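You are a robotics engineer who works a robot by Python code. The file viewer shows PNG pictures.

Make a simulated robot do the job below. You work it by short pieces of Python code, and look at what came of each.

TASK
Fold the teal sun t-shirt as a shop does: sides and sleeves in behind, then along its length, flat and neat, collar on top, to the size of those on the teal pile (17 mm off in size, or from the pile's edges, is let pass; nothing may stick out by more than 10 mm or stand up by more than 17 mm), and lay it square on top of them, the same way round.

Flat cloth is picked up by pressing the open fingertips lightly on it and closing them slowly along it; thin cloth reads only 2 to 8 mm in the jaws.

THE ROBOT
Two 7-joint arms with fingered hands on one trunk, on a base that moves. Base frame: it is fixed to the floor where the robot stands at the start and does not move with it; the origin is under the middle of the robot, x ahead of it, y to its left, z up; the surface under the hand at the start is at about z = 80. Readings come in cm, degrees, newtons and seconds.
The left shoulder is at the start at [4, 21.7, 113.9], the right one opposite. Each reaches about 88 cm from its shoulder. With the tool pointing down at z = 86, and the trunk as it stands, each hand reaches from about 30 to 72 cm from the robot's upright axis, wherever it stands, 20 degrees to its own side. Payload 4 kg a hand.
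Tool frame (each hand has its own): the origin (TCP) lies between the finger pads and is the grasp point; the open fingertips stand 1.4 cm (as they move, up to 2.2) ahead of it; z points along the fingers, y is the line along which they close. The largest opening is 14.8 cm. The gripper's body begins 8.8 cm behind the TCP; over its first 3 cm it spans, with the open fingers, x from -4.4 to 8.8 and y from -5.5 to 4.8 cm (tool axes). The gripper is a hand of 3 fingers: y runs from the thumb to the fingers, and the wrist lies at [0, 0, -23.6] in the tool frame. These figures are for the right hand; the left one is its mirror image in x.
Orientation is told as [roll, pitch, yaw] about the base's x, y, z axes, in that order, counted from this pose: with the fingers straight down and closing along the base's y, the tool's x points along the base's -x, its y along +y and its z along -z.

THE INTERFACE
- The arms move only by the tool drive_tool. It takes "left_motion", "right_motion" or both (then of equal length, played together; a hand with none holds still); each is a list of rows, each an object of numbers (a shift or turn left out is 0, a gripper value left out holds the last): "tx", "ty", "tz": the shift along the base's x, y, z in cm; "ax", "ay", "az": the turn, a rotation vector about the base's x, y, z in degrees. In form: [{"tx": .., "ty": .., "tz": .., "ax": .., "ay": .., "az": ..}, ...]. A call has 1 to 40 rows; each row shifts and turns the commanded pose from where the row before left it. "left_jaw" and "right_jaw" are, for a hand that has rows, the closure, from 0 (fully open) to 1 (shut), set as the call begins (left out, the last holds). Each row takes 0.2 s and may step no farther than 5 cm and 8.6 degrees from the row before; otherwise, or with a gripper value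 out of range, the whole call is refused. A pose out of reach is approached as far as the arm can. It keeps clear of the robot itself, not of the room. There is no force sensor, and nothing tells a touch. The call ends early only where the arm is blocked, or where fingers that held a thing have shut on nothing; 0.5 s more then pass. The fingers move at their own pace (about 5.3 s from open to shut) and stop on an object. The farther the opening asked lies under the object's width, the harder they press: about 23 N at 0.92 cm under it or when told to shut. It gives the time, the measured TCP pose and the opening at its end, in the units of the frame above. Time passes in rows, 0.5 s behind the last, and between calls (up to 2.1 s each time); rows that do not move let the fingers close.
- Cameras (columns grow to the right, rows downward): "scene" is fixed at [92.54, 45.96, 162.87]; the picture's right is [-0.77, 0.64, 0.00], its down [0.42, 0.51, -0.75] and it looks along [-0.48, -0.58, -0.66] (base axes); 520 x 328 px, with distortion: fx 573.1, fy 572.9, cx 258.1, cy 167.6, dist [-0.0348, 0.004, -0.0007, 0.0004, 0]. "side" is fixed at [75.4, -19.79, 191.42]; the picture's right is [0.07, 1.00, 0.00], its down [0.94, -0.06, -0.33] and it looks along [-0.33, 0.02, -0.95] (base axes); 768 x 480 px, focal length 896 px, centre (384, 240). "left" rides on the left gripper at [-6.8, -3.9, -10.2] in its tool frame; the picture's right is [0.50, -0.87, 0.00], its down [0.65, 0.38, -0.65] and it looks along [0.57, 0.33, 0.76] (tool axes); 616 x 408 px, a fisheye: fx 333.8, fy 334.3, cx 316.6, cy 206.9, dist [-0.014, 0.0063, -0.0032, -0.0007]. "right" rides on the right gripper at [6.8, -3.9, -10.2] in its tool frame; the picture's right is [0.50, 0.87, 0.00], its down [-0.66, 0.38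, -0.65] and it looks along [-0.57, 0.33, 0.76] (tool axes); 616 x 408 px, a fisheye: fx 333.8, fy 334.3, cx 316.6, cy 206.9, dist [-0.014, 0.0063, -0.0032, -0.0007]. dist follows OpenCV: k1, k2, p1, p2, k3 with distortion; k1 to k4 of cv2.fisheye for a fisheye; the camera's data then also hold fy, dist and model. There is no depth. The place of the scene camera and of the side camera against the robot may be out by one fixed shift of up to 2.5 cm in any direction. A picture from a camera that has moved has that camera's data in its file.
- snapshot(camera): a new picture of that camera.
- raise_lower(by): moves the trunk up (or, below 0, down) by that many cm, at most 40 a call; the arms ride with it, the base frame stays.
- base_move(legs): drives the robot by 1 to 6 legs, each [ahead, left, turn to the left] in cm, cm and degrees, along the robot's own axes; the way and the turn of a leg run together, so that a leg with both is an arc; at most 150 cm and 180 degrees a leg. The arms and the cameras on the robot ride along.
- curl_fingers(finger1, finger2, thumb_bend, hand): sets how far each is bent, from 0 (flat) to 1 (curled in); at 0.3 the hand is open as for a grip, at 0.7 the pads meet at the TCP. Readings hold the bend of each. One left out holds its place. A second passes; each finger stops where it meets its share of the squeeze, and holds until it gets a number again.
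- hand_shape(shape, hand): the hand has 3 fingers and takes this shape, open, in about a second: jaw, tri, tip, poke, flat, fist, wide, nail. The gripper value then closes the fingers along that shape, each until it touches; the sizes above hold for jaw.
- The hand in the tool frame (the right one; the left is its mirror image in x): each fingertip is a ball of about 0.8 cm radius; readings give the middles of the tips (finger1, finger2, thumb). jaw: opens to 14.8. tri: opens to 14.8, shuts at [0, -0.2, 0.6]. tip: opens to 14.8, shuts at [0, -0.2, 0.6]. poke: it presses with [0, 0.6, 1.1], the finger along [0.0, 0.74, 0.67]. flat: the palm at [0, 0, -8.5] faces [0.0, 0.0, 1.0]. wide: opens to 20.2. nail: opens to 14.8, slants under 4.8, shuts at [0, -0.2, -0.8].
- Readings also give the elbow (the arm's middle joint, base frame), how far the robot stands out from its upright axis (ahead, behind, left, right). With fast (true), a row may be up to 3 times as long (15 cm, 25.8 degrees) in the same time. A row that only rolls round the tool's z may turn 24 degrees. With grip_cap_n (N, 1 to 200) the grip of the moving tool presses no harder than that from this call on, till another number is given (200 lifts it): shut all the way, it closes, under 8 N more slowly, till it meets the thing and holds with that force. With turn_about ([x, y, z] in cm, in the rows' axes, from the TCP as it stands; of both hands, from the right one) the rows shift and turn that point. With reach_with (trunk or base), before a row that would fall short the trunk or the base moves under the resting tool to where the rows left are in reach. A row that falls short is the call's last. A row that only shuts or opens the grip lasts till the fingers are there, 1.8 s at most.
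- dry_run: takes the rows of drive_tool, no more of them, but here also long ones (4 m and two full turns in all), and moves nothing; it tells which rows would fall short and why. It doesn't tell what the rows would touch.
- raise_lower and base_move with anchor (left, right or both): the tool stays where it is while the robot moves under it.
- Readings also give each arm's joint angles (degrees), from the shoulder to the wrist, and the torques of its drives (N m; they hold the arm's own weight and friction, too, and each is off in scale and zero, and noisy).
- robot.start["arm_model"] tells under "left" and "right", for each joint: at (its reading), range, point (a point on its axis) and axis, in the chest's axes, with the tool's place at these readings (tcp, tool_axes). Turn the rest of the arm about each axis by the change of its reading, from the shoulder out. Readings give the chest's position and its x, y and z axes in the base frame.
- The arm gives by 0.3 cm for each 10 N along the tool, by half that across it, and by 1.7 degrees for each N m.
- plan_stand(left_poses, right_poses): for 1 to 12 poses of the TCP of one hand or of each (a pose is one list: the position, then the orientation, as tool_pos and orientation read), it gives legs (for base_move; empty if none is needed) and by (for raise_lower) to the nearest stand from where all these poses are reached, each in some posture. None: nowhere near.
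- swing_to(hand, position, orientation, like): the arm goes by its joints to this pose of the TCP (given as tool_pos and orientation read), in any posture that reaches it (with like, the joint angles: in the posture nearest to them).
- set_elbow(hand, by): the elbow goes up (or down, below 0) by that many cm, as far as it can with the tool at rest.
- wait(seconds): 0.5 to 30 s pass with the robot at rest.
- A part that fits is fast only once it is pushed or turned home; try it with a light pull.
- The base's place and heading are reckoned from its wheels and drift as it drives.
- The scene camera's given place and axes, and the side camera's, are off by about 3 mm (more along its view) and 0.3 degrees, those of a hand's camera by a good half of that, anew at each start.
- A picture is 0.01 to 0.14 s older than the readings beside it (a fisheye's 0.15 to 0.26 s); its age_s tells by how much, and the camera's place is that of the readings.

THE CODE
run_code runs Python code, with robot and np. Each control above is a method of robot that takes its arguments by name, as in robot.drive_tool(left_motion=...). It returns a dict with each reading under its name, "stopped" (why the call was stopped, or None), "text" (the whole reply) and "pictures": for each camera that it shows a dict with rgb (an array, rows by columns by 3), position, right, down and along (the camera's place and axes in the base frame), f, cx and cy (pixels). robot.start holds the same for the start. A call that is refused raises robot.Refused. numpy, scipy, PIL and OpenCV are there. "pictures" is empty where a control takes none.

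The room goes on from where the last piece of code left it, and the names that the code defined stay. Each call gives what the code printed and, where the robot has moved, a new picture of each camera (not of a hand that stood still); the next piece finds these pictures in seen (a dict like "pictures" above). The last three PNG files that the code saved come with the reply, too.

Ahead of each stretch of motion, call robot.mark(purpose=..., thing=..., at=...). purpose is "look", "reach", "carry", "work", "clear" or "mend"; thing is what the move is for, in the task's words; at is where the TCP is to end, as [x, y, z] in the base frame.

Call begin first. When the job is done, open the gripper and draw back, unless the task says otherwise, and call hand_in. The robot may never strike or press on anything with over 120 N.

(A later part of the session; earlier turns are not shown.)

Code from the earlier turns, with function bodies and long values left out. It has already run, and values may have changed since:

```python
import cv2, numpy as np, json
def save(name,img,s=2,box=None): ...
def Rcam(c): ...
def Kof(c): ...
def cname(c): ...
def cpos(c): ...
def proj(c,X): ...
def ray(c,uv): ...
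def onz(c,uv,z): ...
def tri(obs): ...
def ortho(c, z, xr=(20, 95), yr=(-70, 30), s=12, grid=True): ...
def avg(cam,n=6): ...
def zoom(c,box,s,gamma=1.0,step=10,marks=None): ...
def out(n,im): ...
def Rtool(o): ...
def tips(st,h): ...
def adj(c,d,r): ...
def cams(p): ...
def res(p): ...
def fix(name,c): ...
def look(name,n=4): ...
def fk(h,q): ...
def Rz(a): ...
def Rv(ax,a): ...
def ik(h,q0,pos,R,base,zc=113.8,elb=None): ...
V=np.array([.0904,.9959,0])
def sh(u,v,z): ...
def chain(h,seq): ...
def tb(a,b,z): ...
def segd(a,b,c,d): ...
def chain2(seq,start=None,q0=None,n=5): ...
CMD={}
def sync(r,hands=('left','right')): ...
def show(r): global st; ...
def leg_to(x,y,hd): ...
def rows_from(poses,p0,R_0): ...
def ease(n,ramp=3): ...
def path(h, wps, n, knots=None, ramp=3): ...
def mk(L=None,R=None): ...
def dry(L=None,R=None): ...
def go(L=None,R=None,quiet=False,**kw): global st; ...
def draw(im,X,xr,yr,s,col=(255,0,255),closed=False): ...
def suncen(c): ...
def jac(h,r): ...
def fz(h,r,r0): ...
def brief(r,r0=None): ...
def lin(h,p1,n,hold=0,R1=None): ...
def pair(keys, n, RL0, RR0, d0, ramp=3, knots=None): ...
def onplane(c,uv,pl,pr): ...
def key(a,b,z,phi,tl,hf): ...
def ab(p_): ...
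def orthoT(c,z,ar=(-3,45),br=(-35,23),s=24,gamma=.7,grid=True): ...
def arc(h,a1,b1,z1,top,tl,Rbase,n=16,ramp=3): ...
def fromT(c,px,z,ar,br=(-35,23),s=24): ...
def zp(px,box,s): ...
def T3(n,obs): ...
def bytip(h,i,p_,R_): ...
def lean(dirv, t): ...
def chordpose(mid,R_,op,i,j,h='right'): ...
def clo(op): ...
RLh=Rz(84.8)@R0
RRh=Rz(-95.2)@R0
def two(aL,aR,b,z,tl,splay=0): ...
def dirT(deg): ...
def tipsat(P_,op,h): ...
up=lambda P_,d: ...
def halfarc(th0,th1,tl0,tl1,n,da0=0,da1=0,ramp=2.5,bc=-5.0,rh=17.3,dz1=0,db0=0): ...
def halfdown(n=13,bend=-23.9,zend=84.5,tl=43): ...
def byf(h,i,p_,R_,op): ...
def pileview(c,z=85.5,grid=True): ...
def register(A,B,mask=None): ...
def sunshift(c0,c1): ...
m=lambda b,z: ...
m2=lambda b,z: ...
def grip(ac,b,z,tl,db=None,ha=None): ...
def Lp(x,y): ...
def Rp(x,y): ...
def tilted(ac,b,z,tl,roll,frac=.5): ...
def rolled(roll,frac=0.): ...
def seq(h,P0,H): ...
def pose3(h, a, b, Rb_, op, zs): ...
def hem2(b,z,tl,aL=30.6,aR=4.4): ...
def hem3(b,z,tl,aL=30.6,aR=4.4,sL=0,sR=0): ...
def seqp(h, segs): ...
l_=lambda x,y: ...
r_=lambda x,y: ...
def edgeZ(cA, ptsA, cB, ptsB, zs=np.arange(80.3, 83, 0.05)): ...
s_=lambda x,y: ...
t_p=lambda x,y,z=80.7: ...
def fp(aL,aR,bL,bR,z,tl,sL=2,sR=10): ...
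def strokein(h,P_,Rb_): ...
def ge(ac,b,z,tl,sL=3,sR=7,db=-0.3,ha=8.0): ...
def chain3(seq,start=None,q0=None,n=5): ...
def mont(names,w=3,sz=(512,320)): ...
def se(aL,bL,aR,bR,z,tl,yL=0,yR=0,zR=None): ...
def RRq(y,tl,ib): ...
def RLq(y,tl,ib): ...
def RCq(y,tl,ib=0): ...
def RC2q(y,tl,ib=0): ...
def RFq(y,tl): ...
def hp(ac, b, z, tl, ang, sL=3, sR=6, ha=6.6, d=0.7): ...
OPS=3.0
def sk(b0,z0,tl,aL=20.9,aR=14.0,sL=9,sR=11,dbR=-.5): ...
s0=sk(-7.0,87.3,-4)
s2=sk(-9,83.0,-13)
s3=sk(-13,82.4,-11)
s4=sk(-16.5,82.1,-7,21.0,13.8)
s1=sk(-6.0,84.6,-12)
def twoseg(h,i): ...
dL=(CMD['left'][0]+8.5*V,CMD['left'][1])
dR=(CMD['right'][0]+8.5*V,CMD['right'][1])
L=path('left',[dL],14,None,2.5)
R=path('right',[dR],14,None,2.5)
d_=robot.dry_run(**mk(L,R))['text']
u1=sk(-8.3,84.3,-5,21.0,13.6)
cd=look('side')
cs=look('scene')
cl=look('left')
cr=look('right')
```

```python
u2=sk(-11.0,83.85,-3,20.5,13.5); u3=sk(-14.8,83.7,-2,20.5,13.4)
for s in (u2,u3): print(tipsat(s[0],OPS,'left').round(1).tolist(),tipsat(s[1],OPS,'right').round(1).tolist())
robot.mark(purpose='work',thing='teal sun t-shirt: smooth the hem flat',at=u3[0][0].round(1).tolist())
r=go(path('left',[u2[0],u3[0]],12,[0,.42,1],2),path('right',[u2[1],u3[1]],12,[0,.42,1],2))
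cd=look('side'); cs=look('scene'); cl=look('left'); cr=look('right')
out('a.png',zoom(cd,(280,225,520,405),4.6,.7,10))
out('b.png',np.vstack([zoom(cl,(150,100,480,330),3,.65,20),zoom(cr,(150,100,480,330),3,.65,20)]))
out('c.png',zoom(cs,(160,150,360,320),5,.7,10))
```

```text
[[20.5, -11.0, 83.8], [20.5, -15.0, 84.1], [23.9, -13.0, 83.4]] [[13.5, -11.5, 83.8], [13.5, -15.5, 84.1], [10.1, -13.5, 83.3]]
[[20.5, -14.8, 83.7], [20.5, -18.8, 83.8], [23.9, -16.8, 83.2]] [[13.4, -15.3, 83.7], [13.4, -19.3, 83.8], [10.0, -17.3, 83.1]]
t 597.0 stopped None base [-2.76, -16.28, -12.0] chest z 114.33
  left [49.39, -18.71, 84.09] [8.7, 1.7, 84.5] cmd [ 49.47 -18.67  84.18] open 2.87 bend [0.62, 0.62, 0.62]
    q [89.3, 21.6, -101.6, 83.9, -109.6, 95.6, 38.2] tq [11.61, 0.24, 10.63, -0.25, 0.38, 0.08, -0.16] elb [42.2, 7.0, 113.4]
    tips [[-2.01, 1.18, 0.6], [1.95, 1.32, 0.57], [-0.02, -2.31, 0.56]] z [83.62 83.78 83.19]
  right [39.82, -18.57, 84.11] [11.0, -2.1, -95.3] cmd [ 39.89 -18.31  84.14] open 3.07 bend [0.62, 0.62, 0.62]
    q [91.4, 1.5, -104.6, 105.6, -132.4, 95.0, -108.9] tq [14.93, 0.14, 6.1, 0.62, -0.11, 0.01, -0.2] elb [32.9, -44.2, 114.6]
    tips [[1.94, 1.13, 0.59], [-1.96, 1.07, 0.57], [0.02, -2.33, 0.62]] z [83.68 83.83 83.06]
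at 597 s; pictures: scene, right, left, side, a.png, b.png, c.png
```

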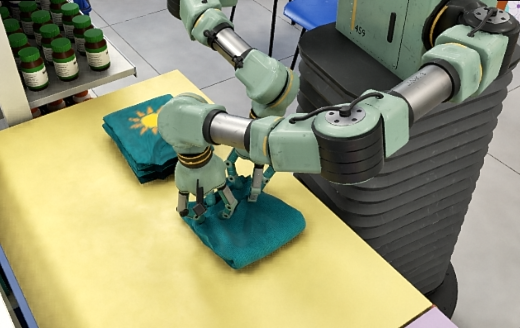

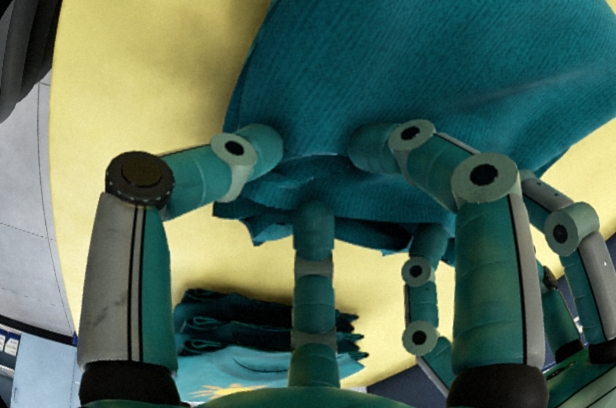

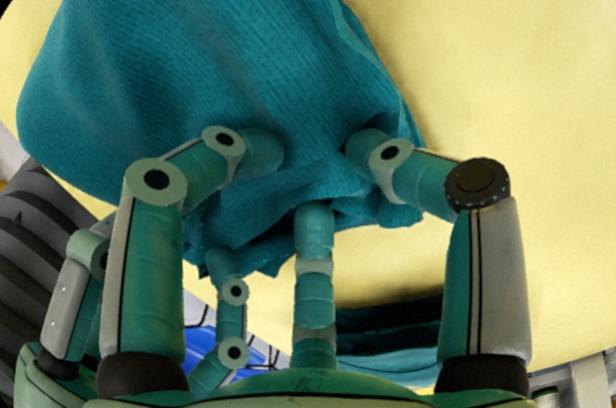

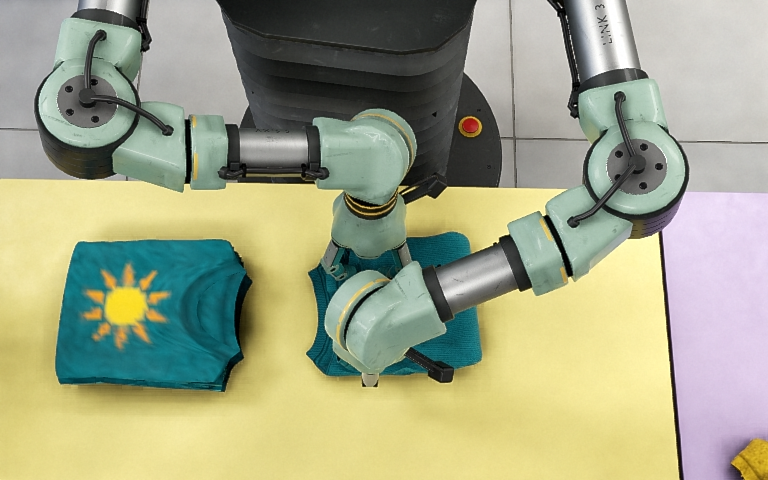

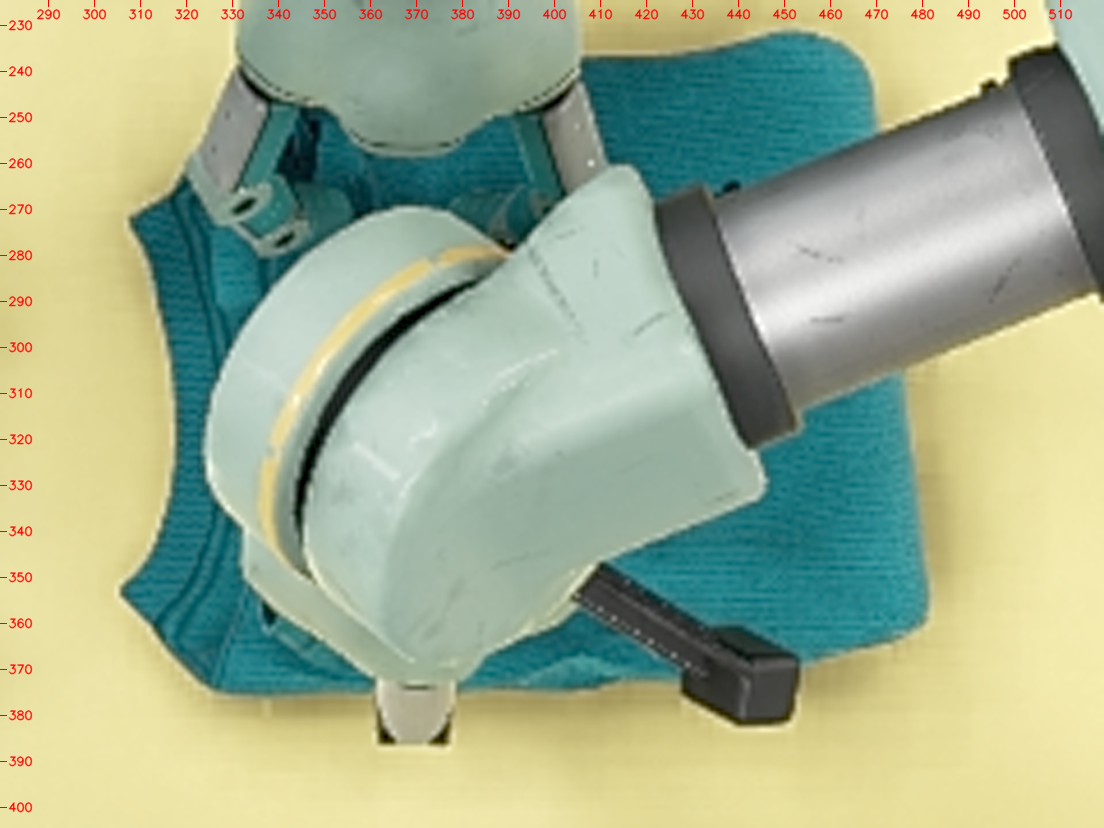

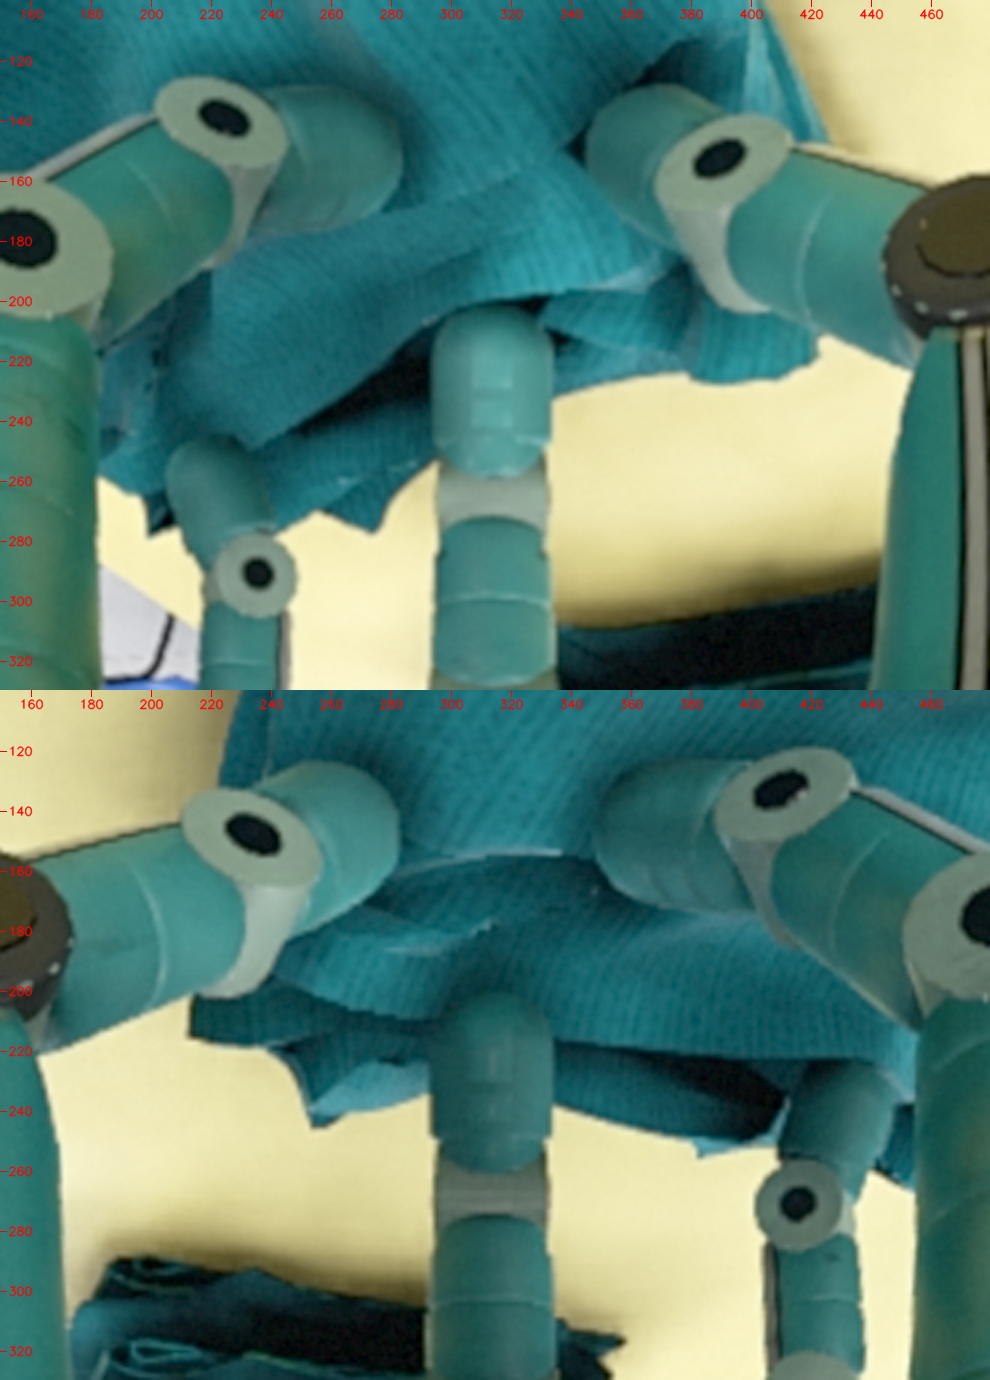

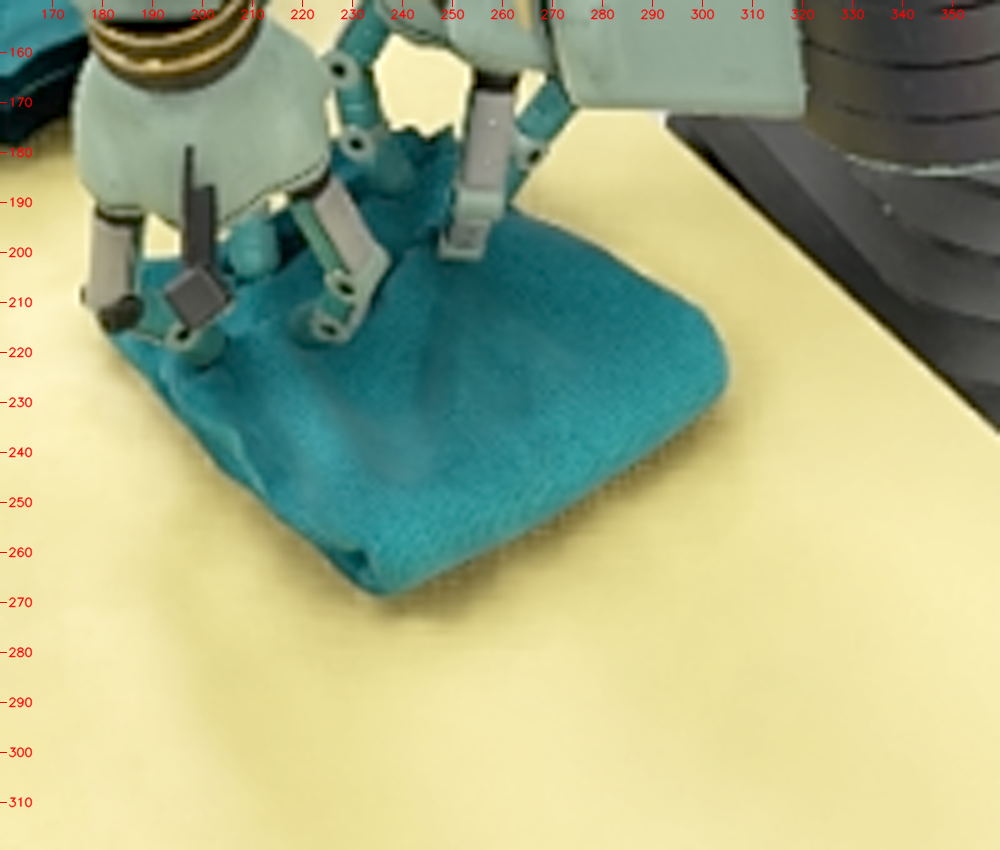

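```python
hv=fp(25.5,9.5,-17.5,-17.5,90.5,8,3,7)
m_=(up(CMD['left'],2.5),up(CMD['right'],2.5))
robot.mark(purpose='mend',thing='teal sun t-shirt: hem band',at=hv[0][0].round(1).tolist())
r=go(path('left',[m_[0],hv[0]],10,[0,.35,1],2),path('right',[m_[1],hv[1]],10,[0,.35,1],2))
cd=look('side'); cs=look('scene'); cl=look('left'); cr=look('right')
out('a.png',zoom(cd,(280,215,520,405),4.6,.7,10))
out('b.png',np.vstack([zoom(cl,(90,0,480,270),2.7,.65,20),zoom(cr,(200,0,590,270),2.7,.65,20)]))
out('c.png',zoom(cs,(160,150,330,290),6,.7,10))
```

```text
t 599.6 stopped None base [-2.76, -16.28, -12.0] chest z 114.33
  left [53.11, -19.84, 90.47] [2.7, -8.4, 84.5] cmd [ 53.16 -19.73  90.5 ] open 2.87 bend [0.62, 0.62, 0.62]
    q [99.2, 13.2, -107.2, 75.6, -111.4, 104.6, 33.8] tq [12.2, -0.52, 9.75, -1.49, 0.17, 0.05, -0.15] elb [42.0, 1.7, 119.3]
    tips [[-2.01, 1.18, 0.6], [1.95, 1.32, 0.57], [-0.02, -2.31, 0.56]] z [90.23 89.68 89.81]
  right [37.08, -18.65, 90.42] [6.9, 8.3, -95.5] cmd [ 37.23 -18.29  90.5 ] open 3.07 bend [0.62, 0.62, 0.62]
    q [93.3, 10.0, -94.8, 114.8, -125.0, 92.9, -107.9] tq [14.84, 0.59, 6.54, 0.27, 0.04, -0.17, -0.24] elb [31.6, -49.4, 116.3]
    tips [[1.94, 1.13, 0.59], [-1.96, 1.07, 0.57], [0.02, -2.33, 0.62]] z [90.25 89.7  89.54]
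at 600 s; pictures: scene, right, left, side, a.png, b.png, c.png
```

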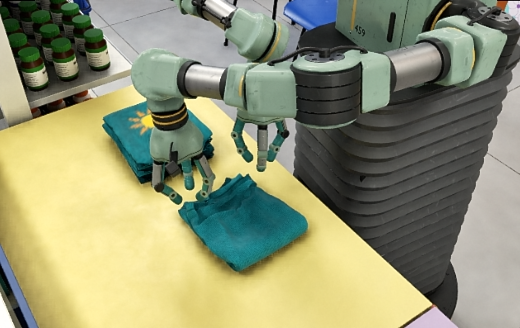

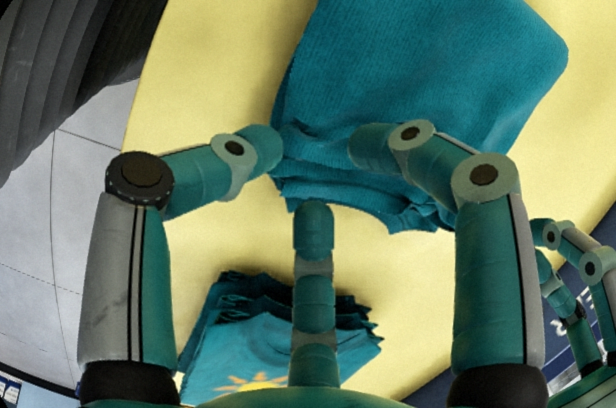

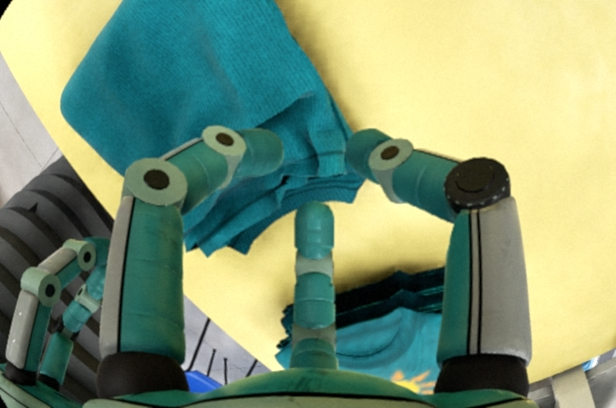

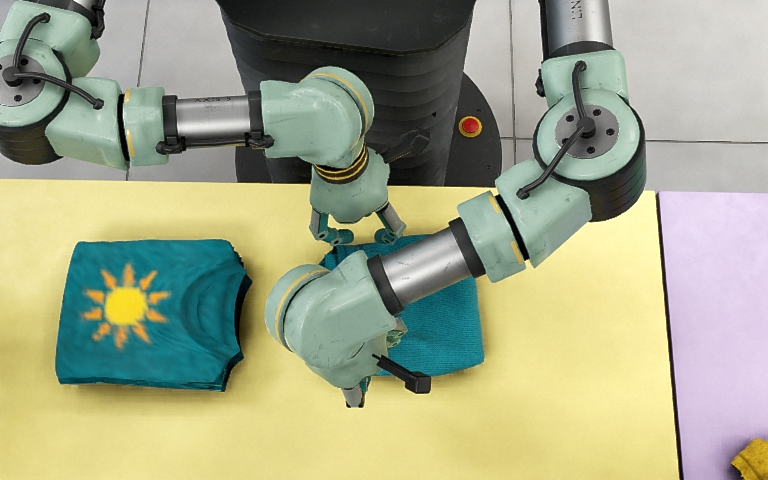

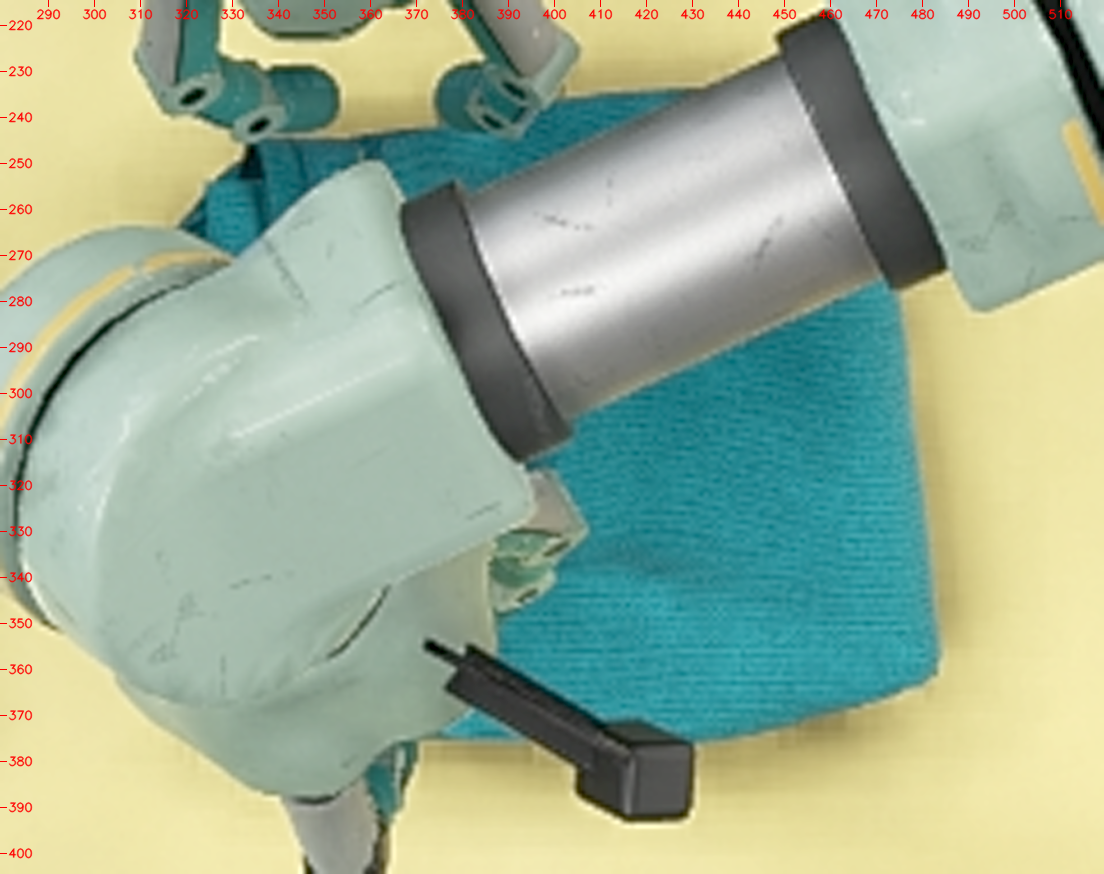

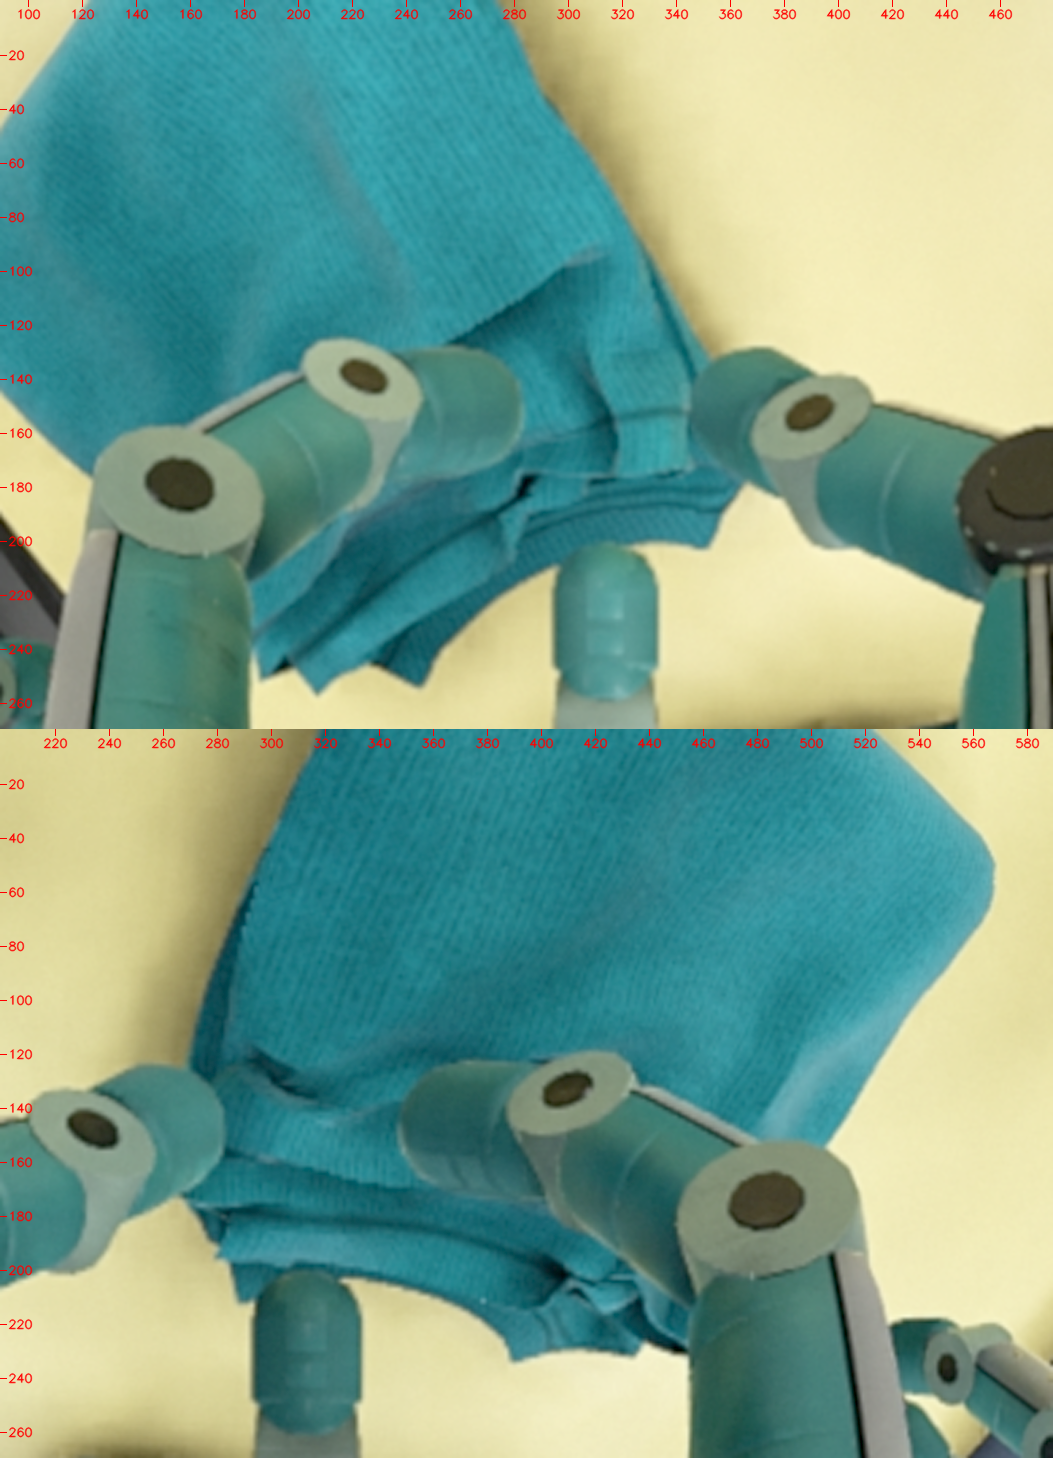

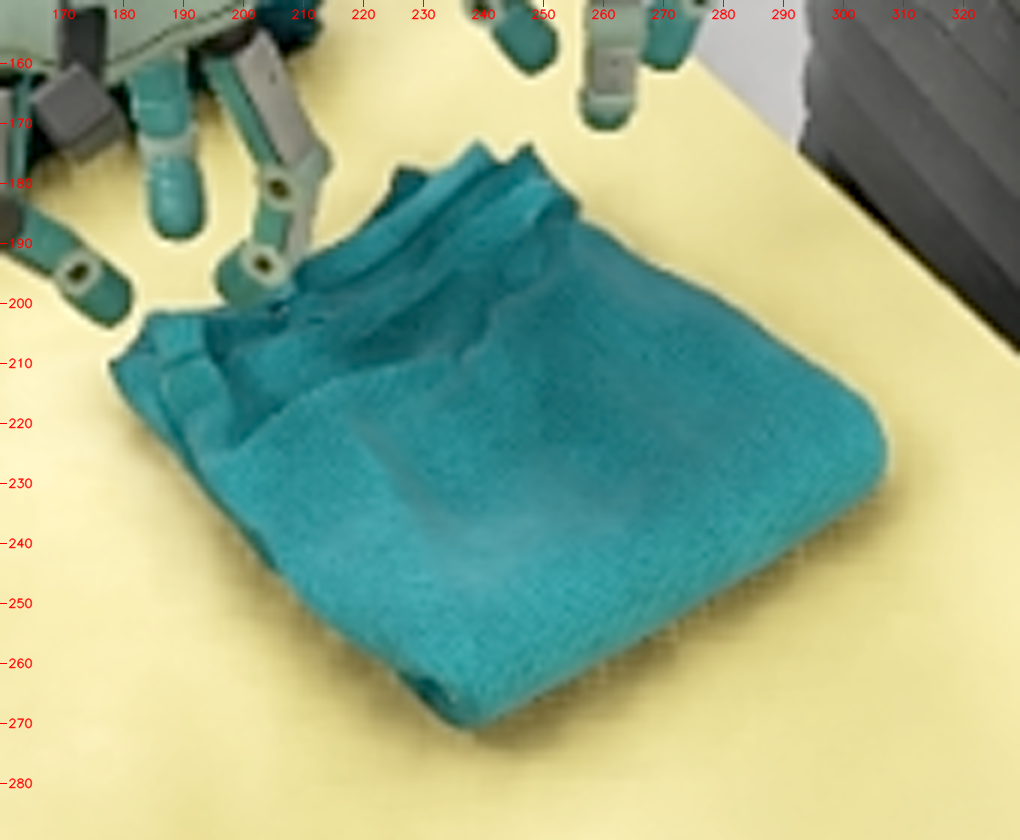

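```python
cs=look('scene',8); cl=look('left',6); cr=look('right',6)
T3('far neck tip',[(cl,(352.5,202.5)),(cr,(389,232.5))])
T3('near neck tip',[(cl,(246.5,254)),(cs,(226,177.5)),(cr,(288,211))])
T3('near hem back',[(cl,(207,256.5)),(cs,(239,173)),(cr,(281,195.5))])
T3('near hem front',[(cl,(186,251)),(cs,(247.5,173.5)),(cr,(268,173.5))])
T3('far hem corner',[(cl,(344.5,173.5)),(cs,(184.5,202))])
T3('far hem 2',[(cl,(317,174.5)),(cs,(192.5,201.5))])
T3('far sh',[(cl,(365,178)),(cs,(177.5,210))])
T3('wrinkle far',[(cl,(310,92)),(cs,(198,224.5))])
T3('far fold corner',[(cd,(483.5,359)),(cs,(238,270)),(cr,(567,52))])
T3('near fold corner',[(cl,(61,103)),(cs,(307,225))])
out('a.png',np.hstack([orthoT(cl,81.5,(3,30),(-28,0),20),orthoT(cr,81.5,(3,30),(-28,0),20)]))
out('b.png',np.hstack([orthoT(cs,82.0,(3,30),(-28,0),20),orthoT(cd,82.0,(3,30),(-28,0),20)]))
```

```text
far neck tip [ 23.07 -24.99  80.24] [0.23, 0.23]
near neck tip [ 12.88 -25.18  81.48] [0.22, 0.09, 0.16]
near hem back [ 11.05 -22.9   83.48] [0.15, 0.07, 0.12]
near hem front [  9.64 -21.7   83.51] [0.1, 0.02, 0.11]
far hem corner [ 24.95 -20.55  84.82] [0.02, 0.02]
far hem 2 [ 23.46 -20.02  84.59] [0.03, 0.03]
far sh [ 24.85 -24.13  79.59] [0.19, 0.19]
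wrinkle far [ 24.96 -15.85  82.63] [0.12, 0.12]
far fold corner [24.34 -2.81 83.  ] [0.52, 0.51, 0.53]
near fold corner [ 6.98 -4.97 81.7 ] [0.31, 0.31]
at 600 s; pictures: a.png, b.png
```

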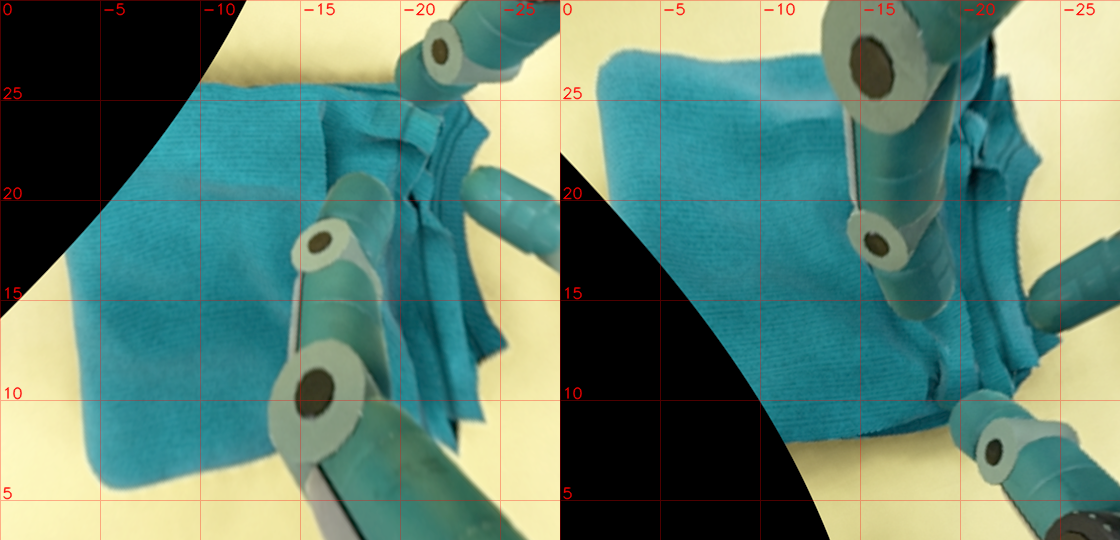

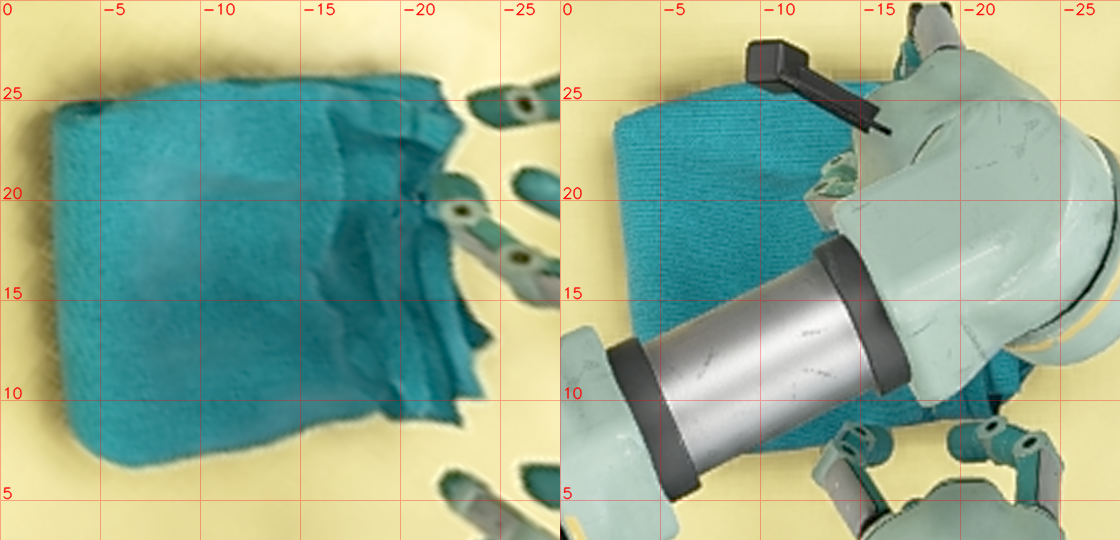

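```python
for z in (80.3,80.8,81.3): print('L far tip',ab(onz(cl,(352.5,202.5),z)).round(2),'L farsh',ab(onz(cl,(365,178),z)).round(2),'R near tip',ab(onz(cr,(288,211),z)).round(2), 'R far tip',ab(onz(cr,(389,232.5),z)).round(2),'S near',ab(onz(cs,(226,177.5),z)).round(2))
OPE=5.0
PLe=pose3('left',24.25,-20.6,RLh,OPE,[81.15,80.8,80.78]); PRe=pose3('right',11.2,-20.95,RRh,OPE,[81.15,80.8,80.78])
Bn=(-2.76,-16.28,-12,114.3)
chain3([('E',PLe,PRe,Bn),('up',)+ge(17.7,-20,107,0,ha=6.5)+(Bn,)])
for B_ in [(-4.1,-33,-15,114.3),(-3.6,-29,-18,114.3),(-3.6,-29,-24,114.3),(-3.2,-25,-24,114.3),(-3.6,-29,-18,108)]:
    print(B_, ab([B_[0],B_[1],0]).round(1))
    chain3([('c',)+ge(18.8,-42,108,-8,ha=6.5)+(B_,),('td',)+ge(18.8,-55.5,105,-28,ha=6.5)+(B_,),('mid',)+ge(18.8,-45,100.5,-42,ha=6.5)+(B_,),('end',)+ge(18.8,-38,90.5,-55,ha=6.5)+(B_,),('out',)+ge(18.8,-30,90.5,-40,ha=6.5)+(B_,)])
```

```text
L far tip [ 23.05 -25.23  80.3 ] L farsh [ 24.83 -23.69  80.3 ] R near tip [ 13.39 -25.76  80.3 ] R far tip [ 22.91 -24.69  80.3 ] S near [ 12.19 -26.21  80.3 ]
L far tip [ 23.21 -24.93  80.8 ] L farsh [ 24.95 -23.43  80.8 ] R near tip [ 13.18 -25.44  80.8 ] R far tip [ 22.46 -24.39  80.8 ] S near [ 12.46 -25.74  80.8 ]
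L far tip [ 23.37 -24.63  81.3 ] L farsh [ 25.07 -23.17  81.3 ] R near tip [ 12.96 -25.12  81.3 ] R far tip [ 22.01 -24.09  81.3 ] S near [ 12.74 -25.27  81.3 ]
E      | l q[  92.    9. -114.   73. -105.   87.   42.] e0.0 elb[ 13.   1. 115.] r56 | r q[  93.    9. -112.  105. -116.   76. -112.] e0.0 elb[  7. -48. 115.] r45 gap 14
up     | l q[ 115.   12. -106.   69.  -96.  111.   24.] e0.0 elb[  9.   3. 129.] r57 | r q[ 116.    8.  -92.  101. -104.  105. -128.] e0.0 elb[  3. -47. 130.] r46 gap 14
(-4.1, -33, -15, 114.3) [-30.3 -35.9   0. ]
c      | l q[ 114.   12. -103.   66.  -93.  106.   28.] e0.0 elb[ 11. -16. 129.] r57 | r q[ 117.    8.  -93.   98. -110.  115. -139.] e0.0 elb[  2. -65. 131.] r47 gap 14
td     | l q[ 108.    5. -102.   61.  -75.   78.   38.] e0.0 elb[ 12. -21. 125.] r59 | r q[ 119.   15. -105.  108. -123.  127. -150.] e0.0 elb[  0. -70. 131.] r43 gap 14
mid    | l q[ 104.   29. -107.   86.  -64.   54.   36.] e0.0 elb[ 12.  -6. 122.] r51 | r q[ 114.  -10. -111.   93. -127.  135. -149.] e0.0 elb[  4. -54. 128.] r49 gap 14
end    | l q[  90.   41. -110.   89.  -43.   41.    8.] e0.0 elb[ 10.   1. 113.] r50 | r q[  94.  -23. -113.   77. -164.  163. -170.] e1.9 elb[  5. -47. 116.] r54 gap 15
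out    | l q[  99.   46. -116.   91.  -60.   52.   17.] e0.0 elb[  8.   4. 117.] r50 | r q[  90.  -23.  -99.   75. -164.  156. -163.] e3.1 elb[  5. -47. 114.] r55 gap 15
(-3.6, -29, -18, 114.3) [-30.2 -31.9   0. ]
c      | l q[ 114.   10. -103.   64.  -93.  106.   31.] e0.0 elb[ 12. -15. 128.] r58 | r q[ 117.   11.  -93.  100. -110.  114. -143.] e0.0 elb[ -0. -65. 131.] r47 gap 14
td     | l q[ 107.    2. -103.   57.  -76.   78.   39.] e0.0 elb[ 12. -21. 125.] r59 | r q[ 119.   18. -106.  108. -124.  124. -154.] e0.0 elb[ -2. -69. 131.] r43 gap 14
mid    | l q[ 104.   27. -107.   86.  -66.   52.   42.] e0.0 elb[ 14.  -5. 122.] r51 | r q[ 114.   -7. -111.   97. -129.  134. -150.] e0.0 elb[  3. -54. 128.] r48 gap 15
end    | l q[  90.   41. -110.   91.  -46.   36.   15.] e0.0 elb[ 12.   3. 113.] r50 | r q[  94.  -23. -115.   79. -164.  162. -171.] e0.7 elb[  4. -45. 116.] r54 gap 15
out    | l q[  99.   45. -116.   94.  -63.   48.   25.] e0.0 elb[ 11.   6. 118.] r48 | r q[  91.  -23. -101.   77. -164.  156. -164.] e1.8 elb[  4. -44. 114.] r54 gap 15
(-3.6, -29, -24, 114.3) [-30.2 -31.9   0. ]
c      | l q[ 115.   19. -103.   72.  -94.  105.   36.] e0.0 elb[ 14. -14. 129.] r56 | r q[ 117.    4.  -93.   95. -109.  113. -147.] e0.0 elb[ -2. -64. 131.] r48 gap 15
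td     | l q[ 108.   12. -103.   66.  -78.   75.   46.] e0.0 elb[ 15. -19. 125.] r57 | r q[ 119.   11. -106.  103. -123.  122. -157.] e0.0 elb[ -4. -68. 131.] r45 gap 15
mid    | l q[ 105.   36. -108.   93.  -70.   50.   48.] e0.0 elb[ 16.  -4. 122.] r49 | r q[ 115.  -13. -110.   92. -129.  132. -153.] e0.0 elb[  1. -53. 128.] r50 gap 15
end    | l q[  90.   50. -109.   97.  -50.   33.   20.] e0.0 elb[ 13.   4. 113.] r48 | r q[  95.  -23. -112.   82. -164.  157. -169.] e3.0 elb[  3. -48. 116.] r53 gap 15
out    | l q[ 100.   55. -116.  100.  -67.   47.   30.] e0.0 elb[ 12.   7. 117.] r46 | r q[  90.  -23.  -99.   81. -164.  152. -163.] e4.1 elb[  3. -48. 114.] r53 gap 15
(-3.2, -25, -24, 114.3) [-30.2 -27.8   0. ]
c      | l q[ 114.   13. -103.   65.  -93.  105.   35.] e0.0 elb[ 14. -14. 128.] r58 | r q[ 117.   10.  -94.   98. -109.  112. -150.] e0.0 elb[ -4. -63. 131.] r47 gap 15
td     | l q[ 107.    4. -104.   57.  -77.   77.   43.] e0.0 elb[ 14. -20. 125.] r60 | r q[ 119.   16. -108.  105. -124.  120. -160.] e0.0 elb[ -6. -67. 131.] r45 gap 15
mid    | l q[ 104.   30. -107.   88.  -70.   49.   50.] e0.0 elb[ 16.  -4. 122.] r51 | r q[ 115.   -7. -111.   97. -130.  131. -153.] e0.0 elb[  0. -53. 129.] r48 gap 15
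end    | l q[  90.   44. -110.   95.  -51.   30.   25.] e0.0 elb[ 15.   5. 113.] r48 | r q[  95.  -23. -115.   81. -164.  158. -170.] e0.7 elb[  3. -44. 116.] r53 gap 15
out    | l q[ 100.   49. -116.   99.  -68.   44.   36.] e0.0 elb[ 13.   8. 117.] r47 | r q[  91.  -23. -101.   80. -164.  153. -165.] e1.7 elb[  3. -44. 114.] r54 gap 15
(-3.6, -29, -18, 108) [-30.2 -31.9   0. ]
c      | l q[ 119.    7. -103.   54.  -93.  115.   21.] e0.0 elb[ 10. -17. 125.] r60 | r q[ 124.   10.  -92.   93. -107.  120. -152.] e0.0 elb[ -2. -64. 128.] r49 gap 13
td     | l q[ 112.   -0. -101.   49.  -75.   87.   34.] e0.0 elb[ 11. -22. 121.] r61 | r q[ 127.   17. -106.  103. -119.  127. -162.] e0.0 elb[ -5. -68. 129.] r45 gap 14
mid    | l q[ 109.   27. -104.   84.  -64.   59.   41.] e0.0 elb[ 13.  -5. 119.] r52 | r q[ 123.   -6. -109.   95. -125.  136. -157.] e0.0 elb[  0. -54. 127.] r49 gap 15
end    | l q[  97.   42. -109.   94.  -48.   40.   21.] e0.0 elb[ 12.   4. 111.] r49 | r q[ 104.  -23. -113.   81. -156.  161. -172.] e0.6 elb[  4. -44. 115.] r53 gap 15
out    | l q[ 106.   46. -115.   95.  -63.   55.   27.] e0.0 elb[ 10.   6. 114.] r48 | r q[  99.  -23.  -98.   77. -164.  163. -172.] e1.6 elb[  4. -44. 113.] r54 gap 15
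at 600 s; pictures: none, as the robot has not moved
```

```python
robot.mark(purpose='reach',thing='teal sun t-shirt: both shoulders, through both halves',at=PLe[0].round(1).tolist())
hl=(PLe[0]+[0,0,4.8]-.3*V,PLe[1]); hr=(PRe[0]+[0,0,4.8]-.3*V,PRe[1])
r=go(path('left',[hl],7,None,2),path('right',[hr],7,None,2),left_jaw=clo(OPE),right_jaw=clo(OPE))
cl=look('left',6); cr=look('right',6); cs=look('scene')
def mk3(P_,h,zs): return [tb(t[0],t[1],z) for t,z in zip(tipsat(P_,OPE,h),zs)]
out('a.png',zoom(cl,(170,30,430,270),4,.65,20,marks=mk3(PLe,'left',[82.5,80.6,80.1])))
out('b.png',zoom(cr,(200,30,460,270),4,.65,20,marks=mk3(PRe,'right',[82.5,80.6,80.1])))
out('c.png',np.hstack([orthoT(cl,80.7,(16,30),(-28,-14),38),orthoT(cr,80.7,(5,19),(-28,-14),38)]))
```

```text
t 601.9 stopped None base [-2.76, -16.28, -12.0] chest z 114.03
  left [51.56, -23.14, 86.23] [2.1, -4.1, 84.6] cmd [ 51.63 -23.05  86.31] open 4.86 bend [0.56, 0.56, 0.57]
    q [93.7, 12.0, -104.4, 77.1, -113.1, 98.5, 40.5] tq [11.76, 0.49, 10.03, -1.64, 0.27, 0.07, -0.23] elb [42.2, 0.9, 115.7]
    tips [[-2.95, 1.71, 0.61], [2.86, 1.64, 0.58], [0.03, -3.34, 0.59]] z [85.9  85.51 85.52]
  right [38.45, -22.59, 86.22] [2.1, 3.7, -95.4] cmd [ 38.56 -22.21  86.31] open 4.97 bend [0.57, 0.57, 0.57]
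    q [90.9, 12.4, -98.9, 108.7, -122.2, 93.0, -117.7] tq [15.62, 0.61, 6.61, 0.96, 0.12, -0.1, -0.21] elb [31.1, -50.9, 114.2]
    tips [[2.82, 1.7, 0.62], [-2.8, 1.59, 0.62], [0.05, -3.31, 0.54]] z [85.85 85.48 85.56]
at 602 s; pictures: scene, right, left, side, a.png, b.png, c.png
```

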